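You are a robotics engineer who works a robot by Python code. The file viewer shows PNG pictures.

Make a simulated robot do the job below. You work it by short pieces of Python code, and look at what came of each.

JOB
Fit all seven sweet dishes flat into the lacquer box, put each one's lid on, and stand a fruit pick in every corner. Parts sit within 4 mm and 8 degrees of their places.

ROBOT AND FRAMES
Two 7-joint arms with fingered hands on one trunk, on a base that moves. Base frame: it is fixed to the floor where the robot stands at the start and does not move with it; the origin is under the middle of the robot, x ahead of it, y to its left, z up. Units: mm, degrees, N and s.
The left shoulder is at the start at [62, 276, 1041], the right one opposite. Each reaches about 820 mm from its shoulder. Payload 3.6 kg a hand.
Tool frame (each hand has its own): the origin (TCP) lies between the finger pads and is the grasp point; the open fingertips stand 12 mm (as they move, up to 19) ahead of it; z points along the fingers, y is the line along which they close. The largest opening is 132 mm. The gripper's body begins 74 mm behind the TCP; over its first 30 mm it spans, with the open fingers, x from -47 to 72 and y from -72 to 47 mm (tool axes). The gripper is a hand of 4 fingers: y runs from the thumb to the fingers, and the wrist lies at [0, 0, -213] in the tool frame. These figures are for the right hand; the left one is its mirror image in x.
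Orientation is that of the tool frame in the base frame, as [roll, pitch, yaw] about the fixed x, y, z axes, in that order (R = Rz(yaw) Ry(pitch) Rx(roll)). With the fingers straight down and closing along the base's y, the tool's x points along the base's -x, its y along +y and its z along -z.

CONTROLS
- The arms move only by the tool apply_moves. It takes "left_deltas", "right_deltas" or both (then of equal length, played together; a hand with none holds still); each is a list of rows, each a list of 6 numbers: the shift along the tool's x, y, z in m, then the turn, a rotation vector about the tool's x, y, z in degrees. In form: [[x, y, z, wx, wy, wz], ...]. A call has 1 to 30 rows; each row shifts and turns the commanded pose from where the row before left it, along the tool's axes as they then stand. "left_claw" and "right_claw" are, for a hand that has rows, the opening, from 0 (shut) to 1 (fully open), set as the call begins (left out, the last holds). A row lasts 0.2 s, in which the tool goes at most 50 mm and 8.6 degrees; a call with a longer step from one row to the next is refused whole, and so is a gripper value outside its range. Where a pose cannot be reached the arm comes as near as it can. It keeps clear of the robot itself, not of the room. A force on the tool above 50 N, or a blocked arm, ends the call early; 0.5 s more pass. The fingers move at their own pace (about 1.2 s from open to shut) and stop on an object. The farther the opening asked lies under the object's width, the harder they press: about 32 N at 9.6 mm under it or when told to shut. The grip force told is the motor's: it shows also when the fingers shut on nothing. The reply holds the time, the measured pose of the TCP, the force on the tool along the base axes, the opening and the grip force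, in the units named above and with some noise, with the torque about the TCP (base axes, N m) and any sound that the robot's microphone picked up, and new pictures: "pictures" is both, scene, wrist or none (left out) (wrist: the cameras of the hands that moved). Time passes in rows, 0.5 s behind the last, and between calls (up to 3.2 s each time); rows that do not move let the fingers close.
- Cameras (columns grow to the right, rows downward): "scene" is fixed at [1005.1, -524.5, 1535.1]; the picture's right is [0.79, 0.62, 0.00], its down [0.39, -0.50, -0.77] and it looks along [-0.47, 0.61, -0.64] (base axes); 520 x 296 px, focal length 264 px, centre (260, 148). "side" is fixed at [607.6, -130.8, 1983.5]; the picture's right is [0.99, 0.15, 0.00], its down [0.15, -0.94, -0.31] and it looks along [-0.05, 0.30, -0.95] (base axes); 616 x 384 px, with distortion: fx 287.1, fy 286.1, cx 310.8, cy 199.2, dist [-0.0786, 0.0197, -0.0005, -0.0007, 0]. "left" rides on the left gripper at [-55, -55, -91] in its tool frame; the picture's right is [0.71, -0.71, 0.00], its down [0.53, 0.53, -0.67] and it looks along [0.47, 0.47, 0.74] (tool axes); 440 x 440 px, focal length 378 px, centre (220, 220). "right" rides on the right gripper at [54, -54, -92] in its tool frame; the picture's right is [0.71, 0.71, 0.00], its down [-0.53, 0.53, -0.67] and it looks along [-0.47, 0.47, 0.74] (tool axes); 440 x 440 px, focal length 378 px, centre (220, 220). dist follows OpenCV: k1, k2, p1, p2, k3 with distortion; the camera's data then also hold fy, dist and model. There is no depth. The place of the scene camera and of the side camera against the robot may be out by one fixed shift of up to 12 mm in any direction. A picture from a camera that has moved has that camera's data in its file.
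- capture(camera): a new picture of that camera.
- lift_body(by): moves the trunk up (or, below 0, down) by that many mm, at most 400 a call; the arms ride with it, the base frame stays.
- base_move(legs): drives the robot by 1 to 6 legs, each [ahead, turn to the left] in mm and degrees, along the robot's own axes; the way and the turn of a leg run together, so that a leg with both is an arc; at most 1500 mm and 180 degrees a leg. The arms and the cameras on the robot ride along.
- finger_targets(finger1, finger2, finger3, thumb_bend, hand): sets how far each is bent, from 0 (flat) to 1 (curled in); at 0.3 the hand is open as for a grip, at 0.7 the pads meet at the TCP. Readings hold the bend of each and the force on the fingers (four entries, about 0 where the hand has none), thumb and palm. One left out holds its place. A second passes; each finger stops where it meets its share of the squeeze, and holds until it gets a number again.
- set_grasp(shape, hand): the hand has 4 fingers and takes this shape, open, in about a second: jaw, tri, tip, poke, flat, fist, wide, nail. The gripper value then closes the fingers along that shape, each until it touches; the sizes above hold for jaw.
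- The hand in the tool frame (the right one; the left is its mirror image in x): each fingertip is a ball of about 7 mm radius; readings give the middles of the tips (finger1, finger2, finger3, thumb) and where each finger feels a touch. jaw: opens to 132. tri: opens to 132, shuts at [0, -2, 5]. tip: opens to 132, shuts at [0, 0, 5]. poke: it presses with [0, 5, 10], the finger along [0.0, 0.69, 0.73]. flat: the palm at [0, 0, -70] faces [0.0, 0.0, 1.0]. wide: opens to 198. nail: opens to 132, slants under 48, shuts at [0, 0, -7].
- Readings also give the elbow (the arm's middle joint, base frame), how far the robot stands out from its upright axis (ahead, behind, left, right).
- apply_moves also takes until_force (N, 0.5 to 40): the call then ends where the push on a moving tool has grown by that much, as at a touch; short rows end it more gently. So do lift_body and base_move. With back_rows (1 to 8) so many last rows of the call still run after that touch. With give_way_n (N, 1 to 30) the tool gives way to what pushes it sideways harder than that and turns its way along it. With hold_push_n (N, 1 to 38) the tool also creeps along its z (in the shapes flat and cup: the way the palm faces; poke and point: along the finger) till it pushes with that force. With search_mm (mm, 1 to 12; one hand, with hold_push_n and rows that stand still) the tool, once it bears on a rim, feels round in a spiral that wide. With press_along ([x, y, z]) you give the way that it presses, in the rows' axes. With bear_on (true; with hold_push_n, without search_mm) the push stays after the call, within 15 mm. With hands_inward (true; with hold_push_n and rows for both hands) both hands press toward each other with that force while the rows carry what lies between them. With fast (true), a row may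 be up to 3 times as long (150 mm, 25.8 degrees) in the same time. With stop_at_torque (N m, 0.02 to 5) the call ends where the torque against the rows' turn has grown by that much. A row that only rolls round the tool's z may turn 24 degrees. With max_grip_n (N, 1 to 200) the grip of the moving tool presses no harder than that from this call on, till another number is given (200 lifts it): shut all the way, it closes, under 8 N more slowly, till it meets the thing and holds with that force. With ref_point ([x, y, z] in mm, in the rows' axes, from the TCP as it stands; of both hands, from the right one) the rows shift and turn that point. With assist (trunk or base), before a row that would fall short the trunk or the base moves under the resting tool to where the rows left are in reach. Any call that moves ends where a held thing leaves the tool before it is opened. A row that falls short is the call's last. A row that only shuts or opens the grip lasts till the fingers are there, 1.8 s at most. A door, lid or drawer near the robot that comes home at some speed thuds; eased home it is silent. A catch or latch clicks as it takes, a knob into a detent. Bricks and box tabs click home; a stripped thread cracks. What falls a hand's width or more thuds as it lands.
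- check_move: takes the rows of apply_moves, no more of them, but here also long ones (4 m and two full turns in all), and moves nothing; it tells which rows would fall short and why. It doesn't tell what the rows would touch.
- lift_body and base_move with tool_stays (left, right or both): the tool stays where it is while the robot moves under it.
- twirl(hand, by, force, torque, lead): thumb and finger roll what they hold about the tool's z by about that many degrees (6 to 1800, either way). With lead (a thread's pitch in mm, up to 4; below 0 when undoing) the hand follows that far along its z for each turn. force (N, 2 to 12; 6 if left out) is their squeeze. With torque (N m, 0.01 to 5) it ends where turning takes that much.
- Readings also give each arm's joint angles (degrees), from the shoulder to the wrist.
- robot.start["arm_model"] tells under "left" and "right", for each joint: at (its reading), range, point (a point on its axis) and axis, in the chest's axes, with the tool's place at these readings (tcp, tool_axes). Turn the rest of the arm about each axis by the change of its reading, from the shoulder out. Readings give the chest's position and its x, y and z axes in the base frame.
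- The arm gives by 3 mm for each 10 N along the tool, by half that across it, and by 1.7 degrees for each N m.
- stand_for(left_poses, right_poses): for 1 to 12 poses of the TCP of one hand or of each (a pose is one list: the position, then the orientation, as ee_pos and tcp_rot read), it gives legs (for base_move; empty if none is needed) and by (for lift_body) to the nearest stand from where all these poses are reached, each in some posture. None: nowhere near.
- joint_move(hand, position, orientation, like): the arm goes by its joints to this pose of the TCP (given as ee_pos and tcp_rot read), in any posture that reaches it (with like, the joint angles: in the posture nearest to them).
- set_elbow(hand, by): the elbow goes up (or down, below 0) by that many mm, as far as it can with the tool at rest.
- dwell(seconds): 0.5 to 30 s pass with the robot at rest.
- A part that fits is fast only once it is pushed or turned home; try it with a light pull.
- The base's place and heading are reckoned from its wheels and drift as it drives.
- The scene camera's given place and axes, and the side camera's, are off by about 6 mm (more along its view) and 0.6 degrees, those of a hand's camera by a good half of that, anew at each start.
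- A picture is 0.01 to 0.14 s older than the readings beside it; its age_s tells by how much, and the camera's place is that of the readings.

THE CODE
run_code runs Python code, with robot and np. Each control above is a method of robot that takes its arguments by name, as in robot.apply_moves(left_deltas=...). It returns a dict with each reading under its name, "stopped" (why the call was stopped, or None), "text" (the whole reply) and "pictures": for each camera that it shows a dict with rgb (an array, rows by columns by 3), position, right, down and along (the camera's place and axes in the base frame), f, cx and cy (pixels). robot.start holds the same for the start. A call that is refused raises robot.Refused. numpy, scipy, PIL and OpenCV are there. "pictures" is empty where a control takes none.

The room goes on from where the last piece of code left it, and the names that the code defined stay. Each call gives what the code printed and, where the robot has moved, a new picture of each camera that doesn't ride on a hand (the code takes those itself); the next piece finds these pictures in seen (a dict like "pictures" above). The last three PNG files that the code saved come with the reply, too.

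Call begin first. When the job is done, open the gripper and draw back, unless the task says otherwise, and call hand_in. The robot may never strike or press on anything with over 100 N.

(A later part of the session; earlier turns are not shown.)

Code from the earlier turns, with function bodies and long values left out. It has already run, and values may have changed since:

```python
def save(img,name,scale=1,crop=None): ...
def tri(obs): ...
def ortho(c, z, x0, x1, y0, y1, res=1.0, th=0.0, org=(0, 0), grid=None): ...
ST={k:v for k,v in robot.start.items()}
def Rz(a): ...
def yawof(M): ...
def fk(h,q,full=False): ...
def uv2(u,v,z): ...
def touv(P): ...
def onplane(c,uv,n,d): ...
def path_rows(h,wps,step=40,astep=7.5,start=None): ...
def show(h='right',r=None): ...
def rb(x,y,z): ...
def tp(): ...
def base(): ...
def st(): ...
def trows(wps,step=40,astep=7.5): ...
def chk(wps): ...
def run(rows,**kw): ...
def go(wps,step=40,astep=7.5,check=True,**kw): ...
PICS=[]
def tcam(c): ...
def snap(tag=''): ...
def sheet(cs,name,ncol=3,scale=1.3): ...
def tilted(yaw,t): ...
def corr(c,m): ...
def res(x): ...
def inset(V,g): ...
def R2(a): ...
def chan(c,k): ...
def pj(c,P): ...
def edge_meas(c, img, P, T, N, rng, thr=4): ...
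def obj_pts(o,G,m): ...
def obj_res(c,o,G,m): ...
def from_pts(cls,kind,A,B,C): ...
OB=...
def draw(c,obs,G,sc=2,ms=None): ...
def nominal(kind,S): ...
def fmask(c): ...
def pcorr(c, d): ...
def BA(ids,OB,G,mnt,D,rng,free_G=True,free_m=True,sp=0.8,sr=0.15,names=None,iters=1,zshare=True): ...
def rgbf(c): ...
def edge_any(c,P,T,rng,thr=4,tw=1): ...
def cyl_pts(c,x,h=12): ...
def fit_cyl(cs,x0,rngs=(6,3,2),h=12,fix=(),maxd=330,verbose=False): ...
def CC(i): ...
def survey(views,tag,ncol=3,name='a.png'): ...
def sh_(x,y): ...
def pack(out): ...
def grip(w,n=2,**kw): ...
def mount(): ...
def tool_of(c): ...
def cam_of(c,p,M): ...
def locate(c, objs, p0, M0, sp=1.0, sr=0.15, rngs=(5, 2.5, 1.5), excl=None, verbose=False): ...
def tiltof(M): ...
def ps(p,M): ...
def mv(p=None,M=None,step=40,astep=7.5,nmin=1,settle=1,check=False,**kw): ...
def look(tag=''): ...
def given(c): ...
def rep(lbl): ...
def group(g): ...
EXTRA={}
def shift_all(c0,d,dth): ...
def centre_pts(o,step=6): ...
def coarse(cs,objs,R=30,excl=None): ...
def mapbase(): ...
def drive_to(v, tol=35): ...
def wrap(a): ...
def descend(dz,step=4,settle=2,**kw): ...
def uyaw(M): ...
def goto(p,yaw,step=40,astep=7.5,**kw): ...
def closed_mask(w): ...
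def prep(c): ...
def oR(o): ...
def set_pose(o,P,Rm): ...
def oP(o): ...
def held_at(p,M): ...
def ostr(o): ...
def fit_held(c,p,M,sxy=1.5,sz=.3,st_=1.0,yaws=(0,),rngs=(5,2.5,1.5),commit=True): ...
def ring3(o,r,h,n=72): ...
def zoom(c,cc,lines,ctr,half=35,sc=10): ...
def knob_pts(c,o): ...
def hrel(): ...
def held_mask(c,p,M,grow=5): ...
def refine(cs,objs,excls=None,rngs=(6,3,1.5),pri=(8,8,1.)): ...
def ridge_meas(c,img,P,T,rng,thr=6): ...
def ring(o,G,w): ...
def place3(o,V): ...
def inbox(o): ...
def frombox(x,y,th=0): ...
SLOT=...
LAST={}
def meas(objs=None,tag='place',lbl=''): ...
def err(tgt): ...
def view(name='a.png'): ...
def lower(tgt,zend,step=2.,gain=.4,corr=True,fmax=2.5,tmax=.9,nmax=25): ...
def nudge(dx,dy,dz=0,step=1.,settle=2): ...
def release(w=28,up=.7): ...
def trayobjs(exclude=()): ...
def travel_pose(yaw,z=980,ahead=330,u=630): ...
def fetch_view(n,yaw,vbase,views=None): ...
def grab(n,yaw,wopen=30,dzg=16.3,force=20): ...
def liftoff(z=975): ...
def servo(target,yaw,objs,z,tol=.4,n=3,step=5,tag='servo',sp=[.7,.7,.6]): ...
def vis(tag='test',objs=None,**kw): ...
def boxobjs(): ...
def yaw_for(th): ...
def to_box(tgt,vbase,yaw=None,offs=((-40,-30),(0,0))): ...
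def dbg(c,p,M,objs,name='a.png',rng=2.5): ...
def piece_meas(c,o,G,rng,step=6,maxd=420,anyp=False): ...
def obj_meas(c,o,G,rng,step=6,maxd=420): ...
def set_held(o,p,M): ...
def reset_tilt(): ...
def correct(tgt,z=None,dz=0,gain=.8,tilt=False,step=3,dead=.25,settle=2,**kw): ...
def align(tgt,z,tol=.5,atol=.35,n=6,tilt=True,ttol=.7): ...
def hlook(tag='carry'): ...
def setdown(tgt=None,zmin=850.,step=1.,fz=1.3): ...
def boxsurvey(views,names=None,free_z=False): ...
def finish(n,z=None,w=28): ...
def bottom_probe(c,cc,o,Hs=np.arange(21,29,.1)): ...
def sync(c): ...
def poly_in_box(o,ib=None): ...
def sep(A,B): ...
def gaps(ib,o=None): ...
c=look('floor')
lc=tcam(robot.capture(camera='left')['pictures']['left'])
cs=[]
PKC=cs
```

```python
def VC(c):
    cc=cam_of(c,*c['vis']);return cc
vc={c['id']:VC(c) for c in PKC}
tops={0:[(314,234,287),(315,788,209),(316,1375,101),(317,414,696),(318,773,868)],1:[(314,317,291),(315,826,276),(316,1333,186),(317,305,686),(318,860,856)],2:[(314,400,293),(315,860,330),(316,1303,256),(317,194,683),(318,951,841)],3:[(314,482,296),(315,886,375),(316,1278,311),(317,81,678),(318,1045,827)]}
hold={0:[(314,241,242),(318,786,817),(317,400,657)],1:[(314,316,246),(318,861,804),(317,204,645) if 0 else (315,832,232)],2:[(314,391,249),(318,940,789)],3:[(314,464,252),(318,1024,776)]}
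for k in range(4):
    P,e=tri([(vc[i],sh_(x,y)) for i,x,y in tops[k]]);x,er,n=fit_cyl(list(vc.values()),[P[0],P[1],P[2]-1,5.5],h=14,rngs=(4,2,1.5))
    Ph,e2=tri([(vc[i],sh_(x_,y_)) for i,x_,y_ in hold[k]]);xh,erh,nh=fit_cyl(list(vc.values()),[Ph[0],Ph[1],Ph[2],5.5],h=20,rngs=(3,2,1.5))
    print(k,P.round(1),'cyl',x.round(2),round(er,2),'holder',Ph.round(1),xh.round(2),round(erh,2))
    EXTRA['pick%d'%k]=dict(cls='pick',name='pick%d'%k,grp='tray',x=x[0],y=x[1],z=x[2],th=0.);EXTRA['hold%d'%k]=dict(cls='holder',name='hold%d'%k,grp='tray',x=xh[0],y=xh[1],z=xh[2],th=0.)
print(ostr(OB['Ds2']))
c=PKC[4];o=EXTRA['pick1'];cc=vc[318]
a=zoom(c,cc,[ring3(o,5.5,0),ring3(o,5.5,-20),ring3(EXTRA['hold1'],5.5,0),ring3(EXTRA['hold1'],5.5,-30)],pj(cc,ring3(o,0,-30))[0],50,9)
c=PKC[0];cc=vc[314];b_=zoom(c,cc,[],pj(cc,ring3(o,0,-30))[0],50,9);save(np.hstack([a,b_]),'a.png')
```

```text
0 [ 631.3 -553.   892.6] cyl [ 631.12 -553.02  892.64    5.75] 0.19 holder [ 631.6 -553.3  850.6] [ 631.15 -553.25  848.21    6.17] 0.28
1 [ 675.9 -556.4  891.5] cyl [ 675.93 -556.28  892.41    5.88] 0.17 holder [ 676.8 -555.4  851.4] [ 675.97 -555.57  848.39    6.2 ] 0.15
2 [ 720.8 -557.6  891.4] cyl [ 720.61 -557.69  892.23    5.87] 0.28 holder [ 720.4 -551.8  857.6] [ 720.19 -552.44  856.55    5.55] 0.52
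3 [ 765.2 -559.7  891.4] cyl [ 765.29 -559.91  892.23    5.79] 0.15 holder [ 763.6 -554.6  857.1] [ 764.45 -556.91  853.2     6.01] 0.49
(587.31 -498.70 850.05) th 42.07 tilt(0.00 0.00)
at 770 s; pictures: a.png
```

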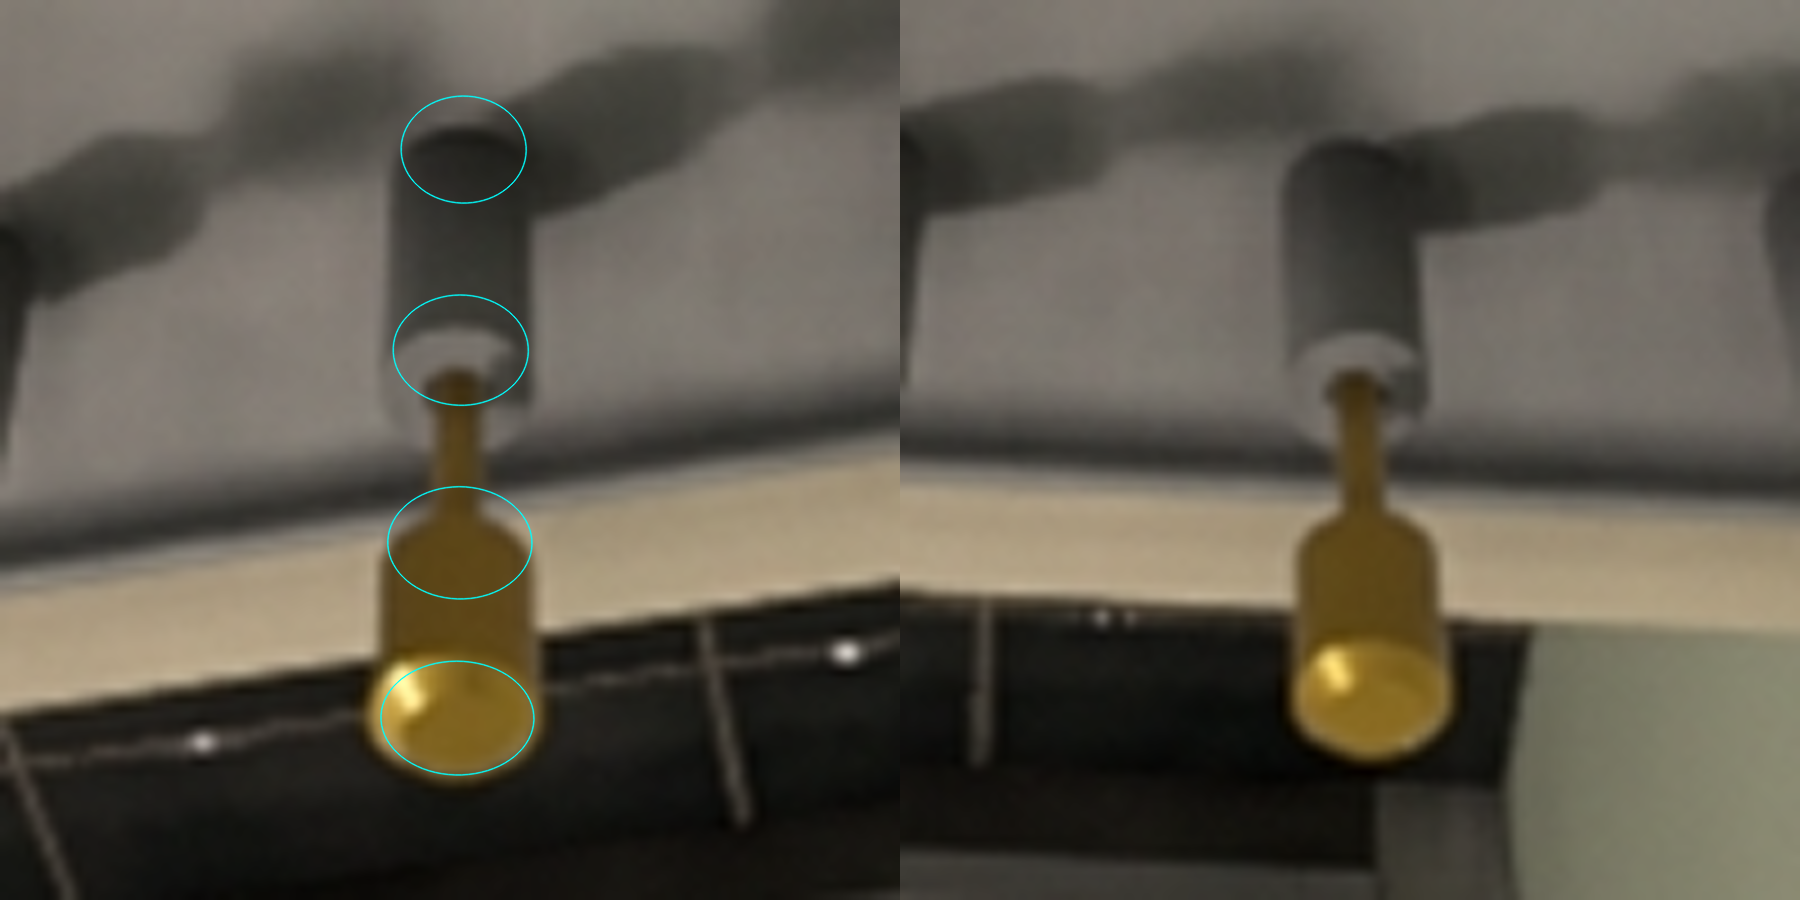

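```python
c1,p,M=grab('Ds2',-3);c=liftoff();sync(c)
tgt=SLOT['Sleft'];t1=(tgt[0]-2.,tgt[1]-.4,135);t2=(tgt[0]+.7,tgt[1]-.3,135);t3=(tgt[0],tgt[1],135);print(gaps(t1),gaps(t2),gaps(t3))
cs=to_box(t1,130,offs=((20,-10),(0,0)))
meas();print(align(t1,900,tol=1.5,atol=.9,ttol=1.2));print(align(t1,882,tol=.7,atol=.5,ttol=.9));print(gaps(LAST['ib']));view()
```

```text
servo 319 [ 585.98 -497.69  894.43] yaw -2.86 tilt [ 0.02 -0.26] err [ 1.34 -1.01 -0.08] n 125 [0.09 0.08 0.18]
  servo 320 [ 587.28 -498.08  894.93] yaw -2.86 tilt [ 0.08 -0.26] err [ 0.03 -0.62 -0.58] n 128 [0.09 0.08 0.18]
  servo 321 [ 588.56 -498.71  867.63] yaw -2.87 tilt [ 0.13 -0.23] err [-1.4   1.02 -1.28] n 109 [0.09 0.09 0.17]
  servo 322 [ 587.16 -497.68  866.81] yaw -2.87 tilt [ 0.14 -0.18] err [ 0.   -0.02 -0.46] n 109 [0.09 0.1  0.17]
t 781.5 p [ 586.8 -496.5  865.9] yaw -2.9 tilt [ 0.1 -0.1] F [-0.6  0.2 -0.2] w 29.9 g 0.1 q [ 21  96 -38 110  90 -69  26] elb [ 661. -757. 1185.] stop None
grip 16.9 [14.4, 13.5, 16.0, 0.0, 15.7, 0.1] [[8.9, -0.1, 1.3], [-0.2, 8.1, 2.5], [-9.6, 0.6, 3.2], [0.3, -11.2, 3.6]]
(588.08 -499.27 851.08) th 41.59 tilt(0.48 0.78) (np.int64(56), 63, np.float64(0.1)) (0.95 -1.59 -15.73) th 44.46 tilt(0.30 0.98)
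lifted (0.84 -1.60 -15.74) th 44.57 tilt(0.61 1.08) (np.int64(56), 63, np.float64(0.05)) [-0.6  0.9  0.3]
up (0.99 -1.68 -15.97) th 44.67 tilt(0.67 0.63) (np.int64(60), 65, np.float64(0.09)) [-0.2 -0.  -1.1]
{'wall': -1.12, 'P2': 3.42, 'Dm': 3.43, 'Dq': 3.23} {'wall': 1.58, 'P2': 1.44, 'Dm': 2.83, 'Dq': 1.39} {'wall': 0.88, 'P2': 1.72, 'Dm': 2.55, 'Dq': 2.1}
turned (1.10 -1.23 -16.26) th 45.00 tilt(0.87 0.25) (np.int64(51), 62, np.float64(0.1))
t 795.1 p [ 629.8 -516.1  975.5] yaw 86.9 tilt [-0.2  0. ] F [-0.6 -1.5 -1. ] w 16.2 g 19.6 q [ 24 115 -38 108 110 -70 -78] elb [ 644. -791. 1280.] stop None
base [ 84.4 119.6  87.9] map [ 62.4 112.4  90.1]
(0.96 -1.38 -16.17) th 45.03 tilt(0.95 -0.47) (np.int64(56), 63, np.float64(0.12))
coarse [-1.5 -1.5] -0.7 score 1790 next 863
refine [-0.78 -0.34  0.42] sd [0.41 0.41 0.1 ] pts [(91, 93), (100, 111)] max corr [0.19 0.25 1.09 0.04 0.02 0.01]
t 804.0 p [571.8 484.9 942.2] yaw 87.1 tilt [-0.3  0. ] F [ 0.2 -0.6 -1.6] w 16.4 g 20.2 q [ 35  92 -36 109  93 -86 -61] elb [ 668.  215. 1180.] stop None
#329 box(-96.45 58.80) th 135.49 z 925.84 tilt(0.22 0.94) | n 108 sd [0.15 0.14 0.14 0.07] hq (55, 63)| hz 16.17 F [ 0.2 -0.6 -1.6]
#330 box(-96.09 58.31) th 135.48 z 901.76 tilt(0.33 0.56) | n 70 sd [0.12 0.11 0.14 0.07] hq (60, 63)| hz 16.14 F [ 0.2 -0.2 -1.3]
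#331 box(-98.49 58.27) th 135.61 z 899.40 tilt(0.20 0.52) | n 63 sd [0.12 0.11 0.13 0.07] hq (59, 63)| hz 16.15 F [-0.7  0.3  0.2]
True
#332 box(-98.00 57.98) th 135.03 z 881.72 tilt(0.23 0.53) | n 55 sd [0.09 0.09 0.13 0.07] hq (60, 63)| hz 16.05 F [ 0.4  0.6 -0.8]
True
{'wall': -0.72, 'P2': 2.73, 'Dm': 3.47, 'Dq': 3.31}
at 808 s; pictures: scene, side, b.png, a.png
```

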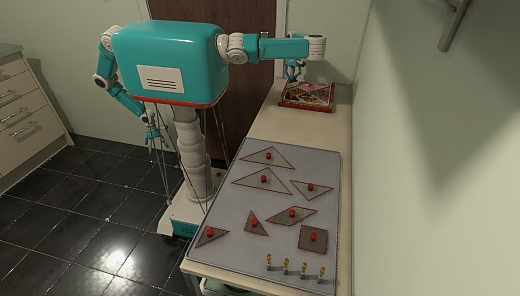

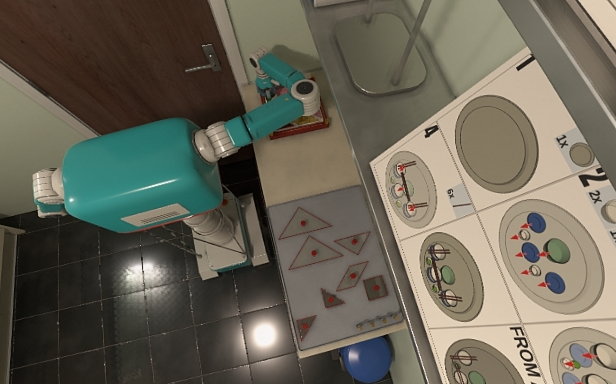

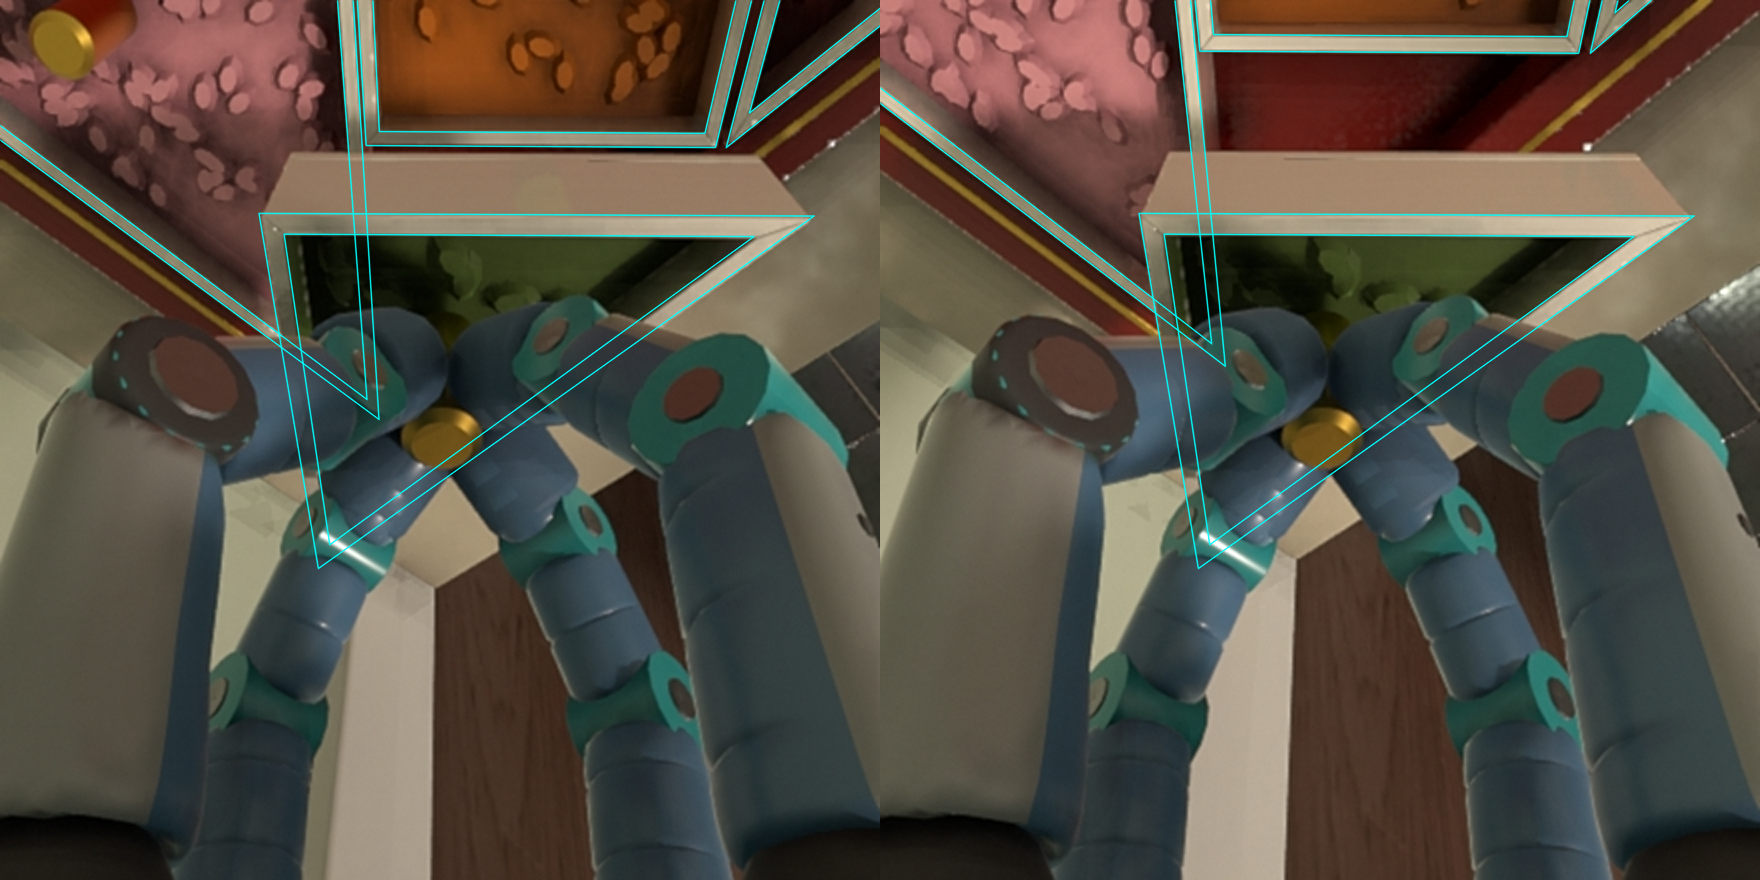

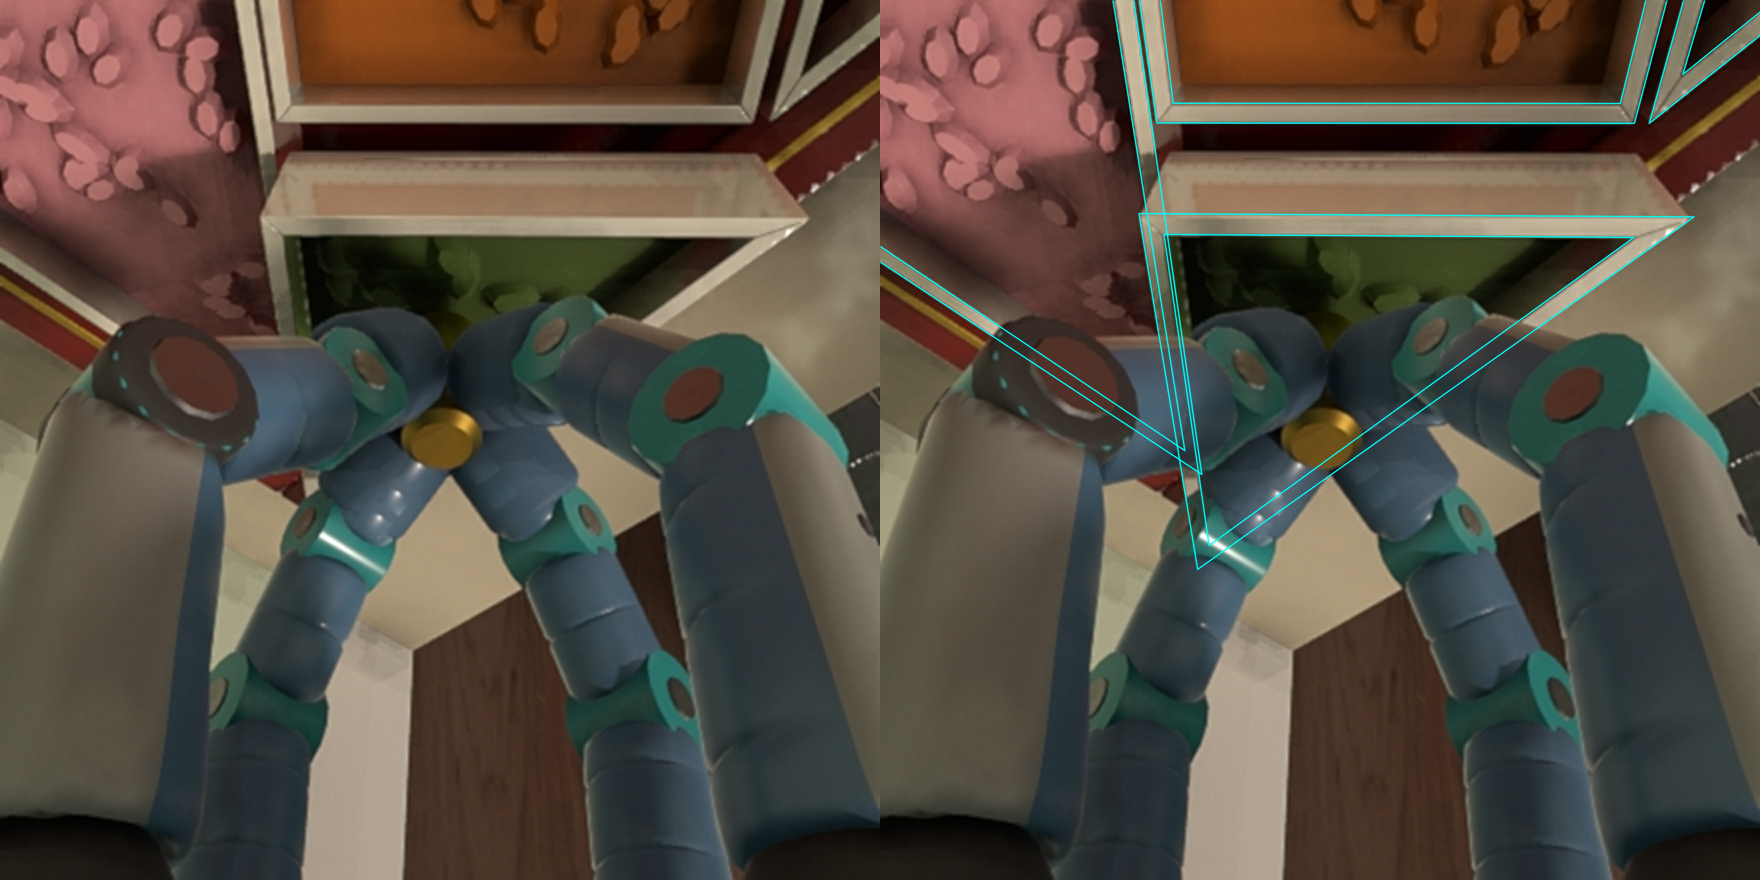

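```python
r=lower(t1,873,step=2.2,tmax=1.4);print(r)
if r=='depth':
    t2=(tgt[0]+1.,tgt[1]-.3,135);print(align(t2,873,tol=.55,tilt=False,n=5),gaps(LAST['ib']))
    if gaps(LAST['ib'])['wall']>1.:
        r=lower(t2,866,step=2,tmax=1.5);print(r)
        if r=='depth': r=lower(t3,855.5,step=4,tmax=2.);print(r)
        if r=='depth': setdown(t3);print(gaps(LAST['ib']))
view()
```

```text
#333 box(-98.42 57.09) th 135.02 z 880.84 tilt(0.22 0.55) | n 52 sd [0.09 0.09 0.13 0.07] hq (60, 63)| hz 16.03 F [ 0.6 -0.3 -0.4]
#334 box(-98.06 56.64) th 135.02 z 878.83 tilt(-0.48 0.83) | n 53 sd [0.1  0.08 0.12 0.07] hq (59, 63)| hz 15.90 F [ 0.5 -0.2 -0.5]
#335 box(-99.35 57.88) th 134.96 z 876.44 tilt(-0.39 1.39) | n 55 sd [0.09 0.07 0.11 0.07] hq (58, 62)| hz 16.01 F [ 0.8 -0.4 -1.1]
tilt
at 813 s; pictures: scene, side, a.png
```

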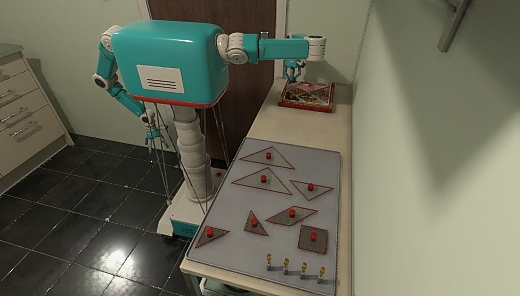

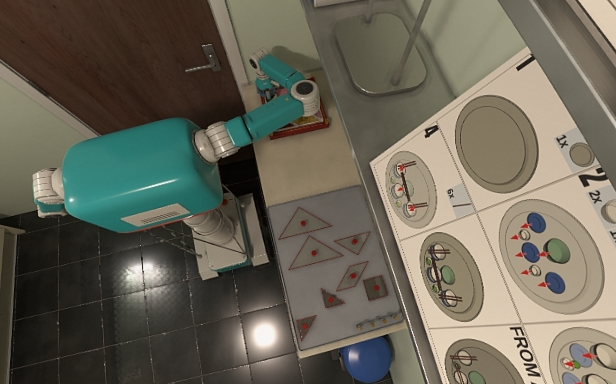

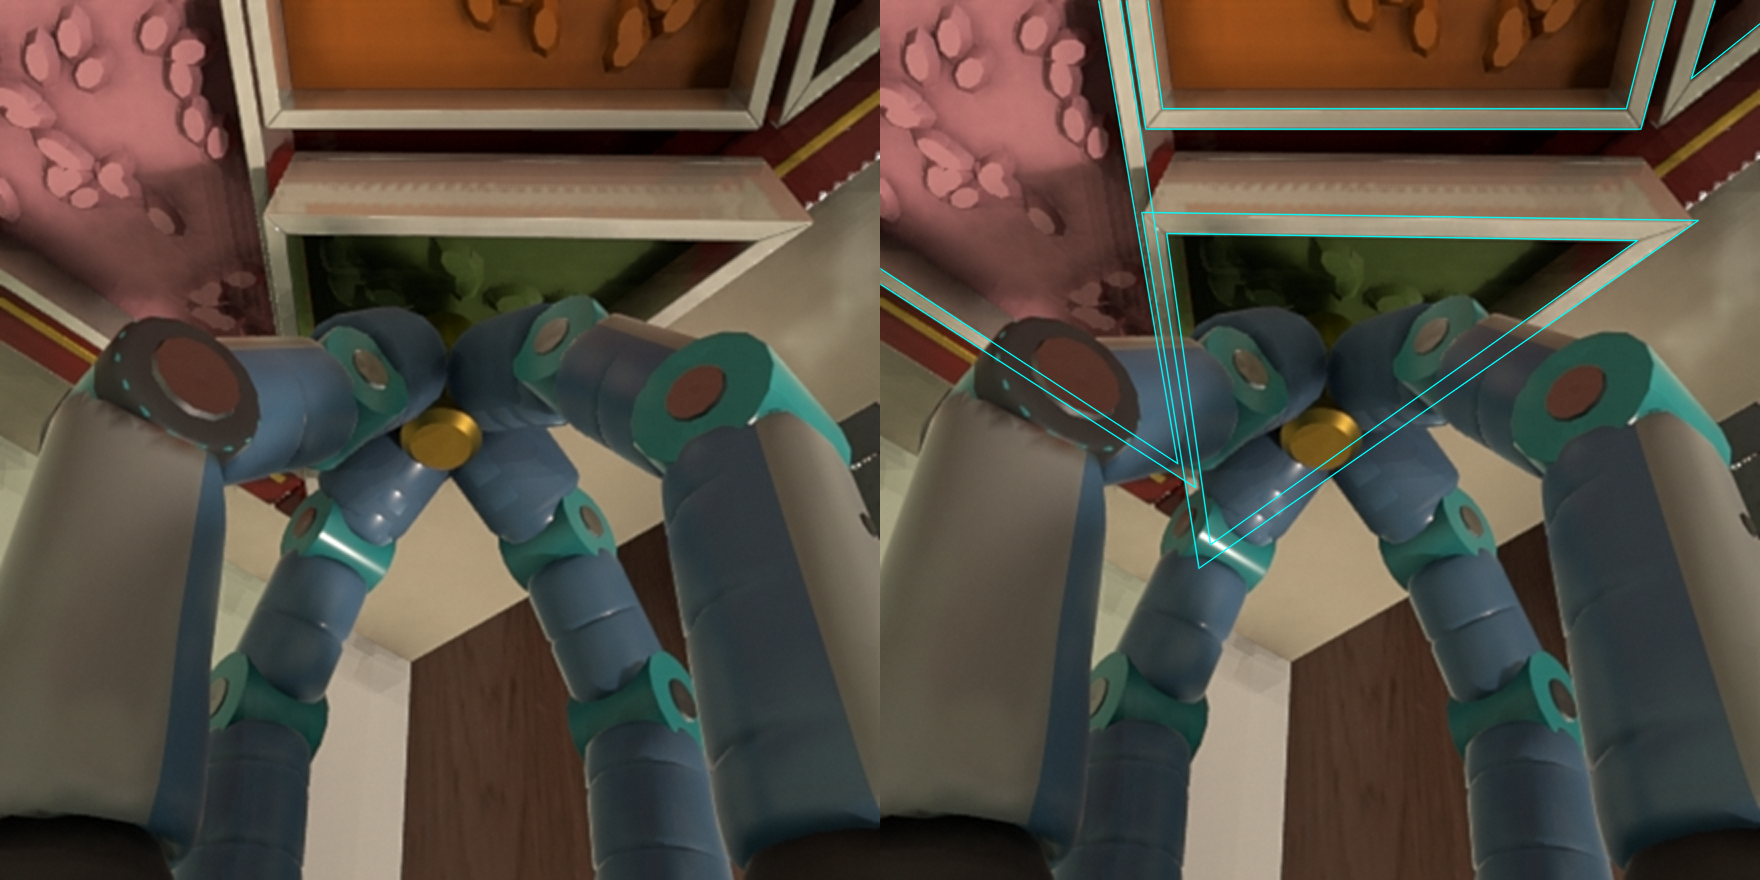

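```python
print(gaps(LAST['ib']),hrel(),ST['right_fingertips'])
for k in range(3):
    descend(1,step=1,settle=3);meas();print('   ',hrel(),gaps(LAST['ib']))
    if np.hypot(LAST['oh']['tx'],LAST['oh']['ty'])>2.2: break
view()
```

```text
{'wall': -2.08, 'P2': 3.74, 'Dm': 4.42, 'Dq': 4.16} (0.83 -1.13 -16.01) th 44.88 tilt(1.74 0.05) [[7.9, -0.2, 2.6], [0.8, 9.6, 2.3], [-10.1, -0.4, 1.2], [0.3, -11.2, 3.6]]
#336 box(-98.97 57.36) th 134.94 z 875.54 tilt(-0.29 1.41) | n 53 sd [0.1  0.07 0.12 0.07] hq (58, 63)| hz 16.01 F [-0.8 -0.1 -0.9]
    (0.86 -1.11 -16.01) th 44.93 tilt(1.87 -0.03) {'wall': -1.72, 'P2': 3.82, 'Dm': 3.79, 'Dq': 3.51}
#337 box(-99.04 57.92) th 135.11 z 874.54 tilt(-0.17 1.41) | n 51 sd [0.09 0.07 0.12 0.07] hq (59, 63)| hz 15.93 F [-0.1  0.8 -1.7]
    (0.90 -1.10 -15.93) th 45.00 tilt(1.84 -0.17) {'wall': -1.84, 'P2': 3.47, 'Dm': 4.08, 'Dq': 4.04}
#338 box(-98.67 57.44) th 135.09 z 873.52 tilt(-0.13 1.35) | n 49 sd [0.09 0.08 0.13 0.06] hq (59, 63)| hz 15.90 F [-0.4 -0.2 -0.3]
    (0.88 -1.12 -15.90) th 45.01 tilt(1.81 -0.16) {'wall': -1.44, 'P2': 3.56, 'Dm': 3.49, 'Dq': 3.42}
at 817 s; pictures: scene, side, a.png
```

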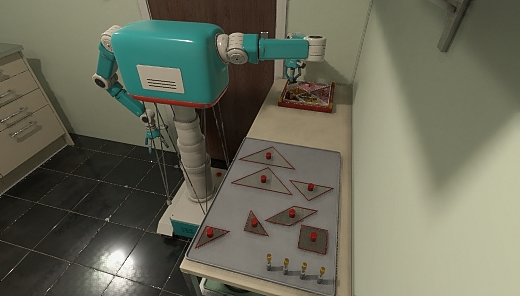

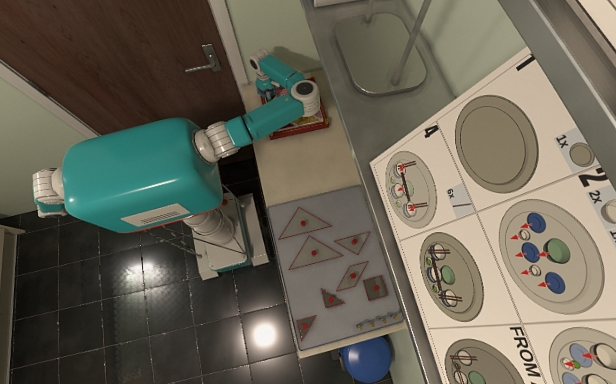

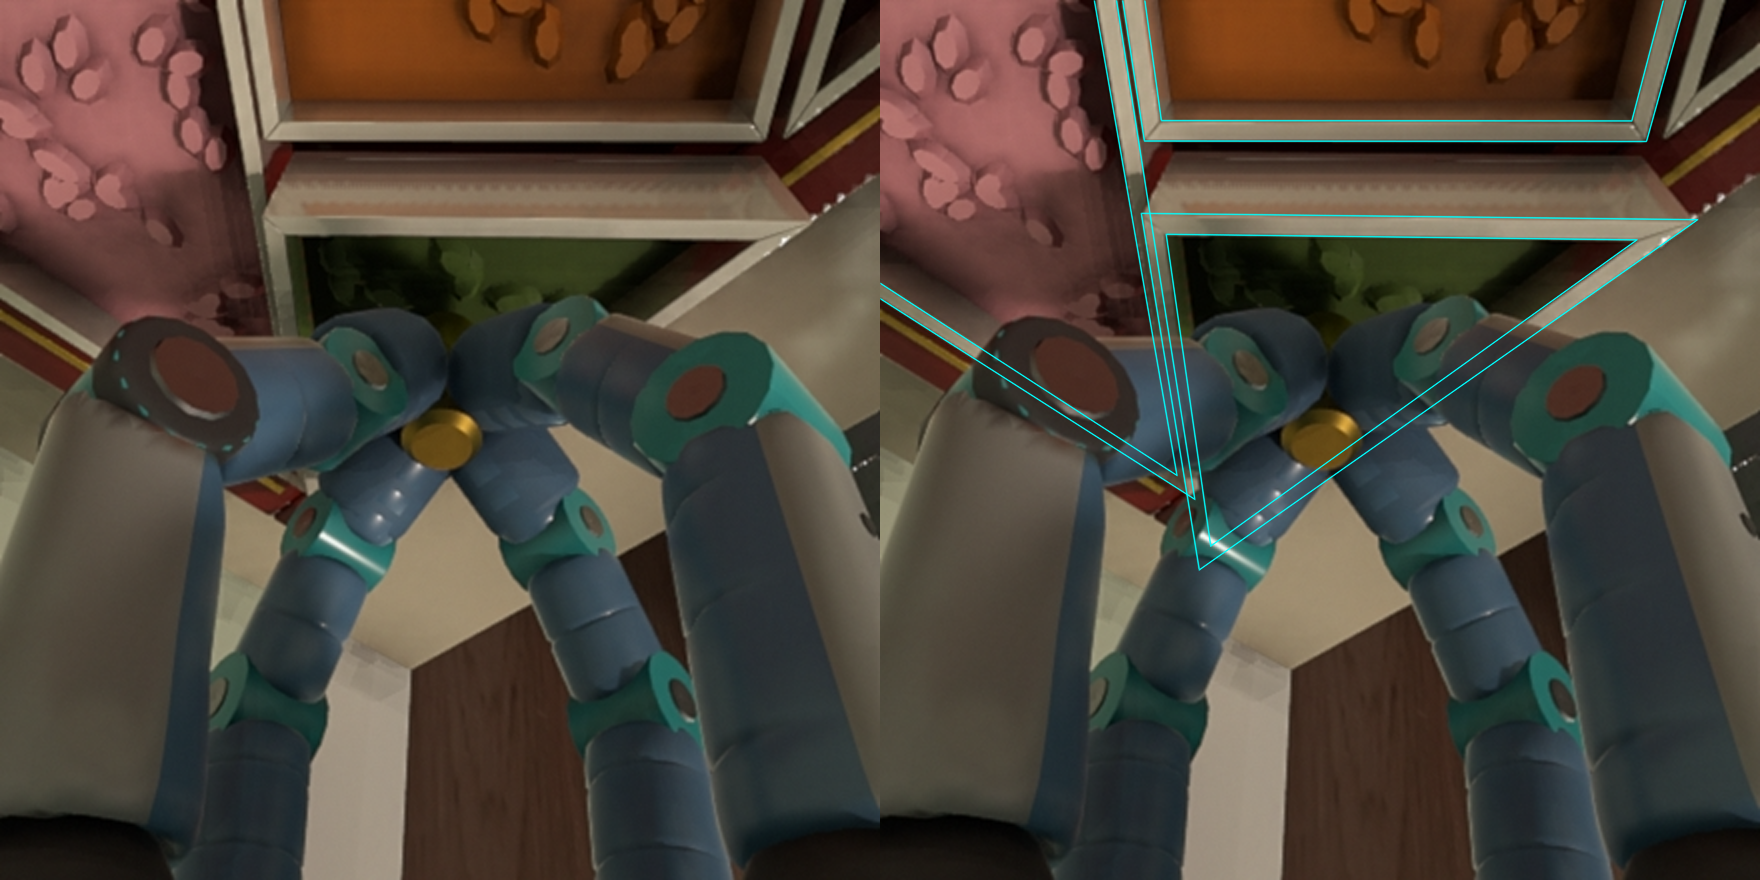

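```python
t2=(tgt[0]+1.,tgt[1]-.3,135);print(align(t2,873.3,tol=.55,tilt=True,ttol=.7,n=6),gaps(LAST['ib']))
if gaps(LAST['ib'])['wall']>1.1:
    r=lower(t2,866,step=2,tmax=1.8);print(r)
    if r=='depth': r=lower(t3,855.5,step=4,tmax=2.2);print(r)
    if r=='depth': setdown(t3);print(gaps(LAST['ib']))
view()
```

```text
#339 box(-96.06 57.38) th 135.05 z 874.08 tilt(-0.07 0.43) | n 39 sd [0.14 0.13 0.13 0.08] hq (60, 63)| hz 15.77 F [ 1.5  0.3 -1. ]
#340 box(-96.21 57.39) th 135.13 z 874.11 tilt(-0.05 0.38) | n 39 sd [0.15 0.13 0.13 0.08] hq (59, 62)| hz 15.69 F [-0.2 -0.5 -0.8]
#341 box(-95.99 57.40) th 135.06 z 873.07 tilt(-0.14 0.39) | n 41 sd [0.15 0.13 0.13 0.08] hq (59, 63)| hz 15.69 F [-0.4 -0.4 -0.5]
#342 box(-95.86 57.80) th 135.12 z 873.14 tilt(-0.12 0.35) | n 38 sd [0.14 0.14 0.13 0.08] hq (60, 62)| hz 15.70 F [ 0.4  0.8 -0.2]
True {'wall': 1.34, 'P2': 1.3, 'Dm': 2.97, 'Dq': 1.7}
#343 box(-95.17 56.99) th 135.05 z 870.67 tilt(0.74 0.12) | n 37 sd [0.14 0.13 0.12 0.08] hq (59, 64)| hz 15.86 F [ 0.3  0.3 -1.1]
#344 box(-95.99 57.69) th 134.94 z 868.78 tilt(0.40 -0.15) | n 29 sd [0.15 0.13 0.12 0.08] hq (53, 63)| hz 15.59 F [ 0.2  0.6 -1. ]
#345 box(-95.74 57.58) th 134.95 z 866.81 tilt(0.50 0.18) | n 34 sd [0.14 0.13 0.11 0.08] hq (57, 62)| hz 15.80 F [ 0.1 -0.2 -0.9]
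#346 box(-95.57 57.75) th 135.02 z 865.81 tilt(0.30 0.29) | n 31 sd [0.14 0.14 0.12 0.08] hq (59, 62)| hz 15.89 F [-0.9 -0.1 -1.5]
depth
#347 box(-95.94 56.56) th 135.06 z 862.81 tilt(0.44 0.46) | n 35 sd [0.13 0.15 0.12 0.07] hq (59, 64)| hz 15.97 F [ 0.2 -0.6 -1.1]
#348 box(-96.30 58.06) th 135.09 z 857.82 tilt(0.32 0.43) | n 42 sd [0.12 0.14 0.11 0.07] hq (60, 63)| hz 15.93 F [-0.1 -0.2 -0.5]
#349 box(-95.77 57.71) th 134.98 z 855.32 tilt(0.29 0.58) | n 36 sd [0.12 0.14 0.11 0.07] hq (62, 63)| hz 15.92 F [-0.2  0.1 -0.5]
depth
#350 box(-96.52 58.12) th 135.00 z 854.48 tilt(0.45 0.23) | n 40 sd [0.12 0.13 0.11 0.07] hq (60, 63)| hz 15.91 F [ 0.3 -0.   0. ]
#351 box(-96.53 58.49) th 134.95 z 854.55 tilt(0.17 0.27) | n 39 sd [0.12 0.14 0.11 0.07] hq (60, 63)| hz 15.87 F [ 0.9  0.1 -0.8]
#352 box(-96.51 58.32) th 134.98 z 853.73 tilt(-0.05 0.35) | n 40 sd [0.12 0.14 0.11 0.06] hq (59, 63)| hz 15.76 F [ 0.8 -0.9  1. ]
#353 box(-96.51 58.23) th 135.05 z 853.70 tilt(-0.10 0.35) | n 37 sd [0.12 0.13 0.11 0.06] hq (59, 63)| hz 15.65 F [-0.3  0.7  4.2]
{'wall': 0.76, 'P2': 1.49, 'Dm': 2.78, 'Dq': 2.43}
at 838 s; pictures: scene, side, a.png
```

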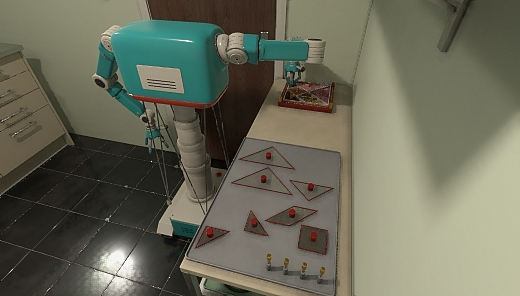

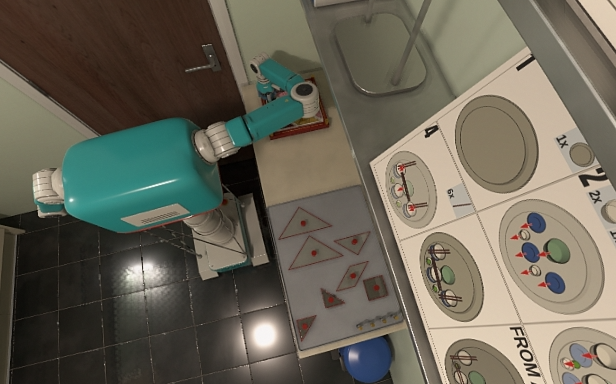

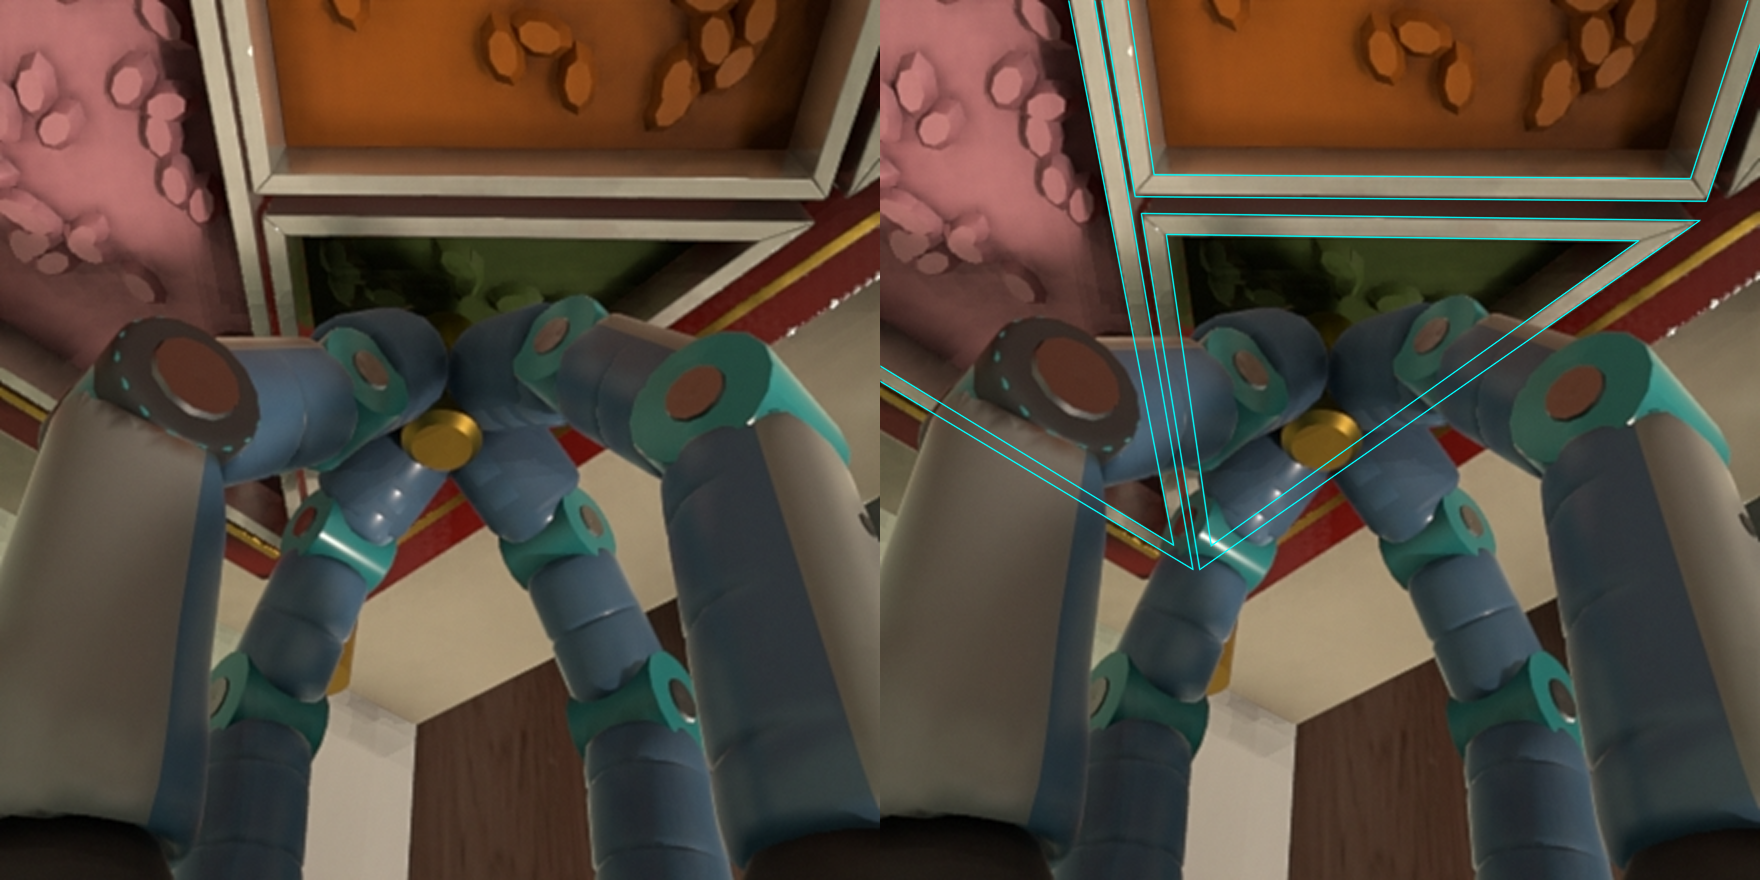

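```python
finish('Ds2');cs=boxsurvey([(-20,-20,45),(0,40,-135),(10,10,130),(-20,10,-45)]);sync(cs[-1])
for n,s in dict(P2='Ltop',P1='Lright',Dm='M',Dp='P',Ds1='Smid',Dq='Q',Ds2='Sleft').items(): print(n,(inbox(OB[n])-SLOT[s]).round(2))
a=PICS[174]['rgb'][230:440,110:330];b_=PICS[242]['rgb'][0:210,0:220]
g=lambda x:np.clip((x.astype(float)-40)*1.9,0,255).astype(np.uint8)
save(np.hstack([g(a),g(b_)]),'b.png',4)
```

```text
released 28.9 [0.1, 0.0, 0.0, 0.0, 0.0, 0.0] [-0.4  0.1 -0.8]
refine [ 0.5  -0.6  -0.11] sd [0.28 0.28 0.04] pts [(505, 548), (649, 684), (566, 605), (551, 556)] max corr [0.47 1.01 1.08 0.08 0.12 0.06]
P1 [ 77.75   0.14 -45.05] z 853.48
P2 [-0.32 78.05 44.97] z 853.37
Dm [-77.63 -77.78  -0.  ] z 853.23
Ds1 [   0.32  -39.17 -135.24] z 852.90
Dp [ 28.61 -86.76  -0.31] z 853.41
Dq [-56.73  -0.13  45.13] z 853.14
Ds2 [-97.09  58.43 135.05] z 853.47
P2 [-0.32  0.91 -0.03]
P1 [ 0.6   0.14 -0.05]
Dm [-0.48 -0.63 -0.  ]
Dp [-0.32  0.03 -0.31]
Ds1 [ 0.32 -0.6  -0.24]
Dq [ 1.13 -0.13  0.13]
Ds2 [-0.65  0.57  0.05]
at 867 s; pictures: scene, side, a.png, b.png
```

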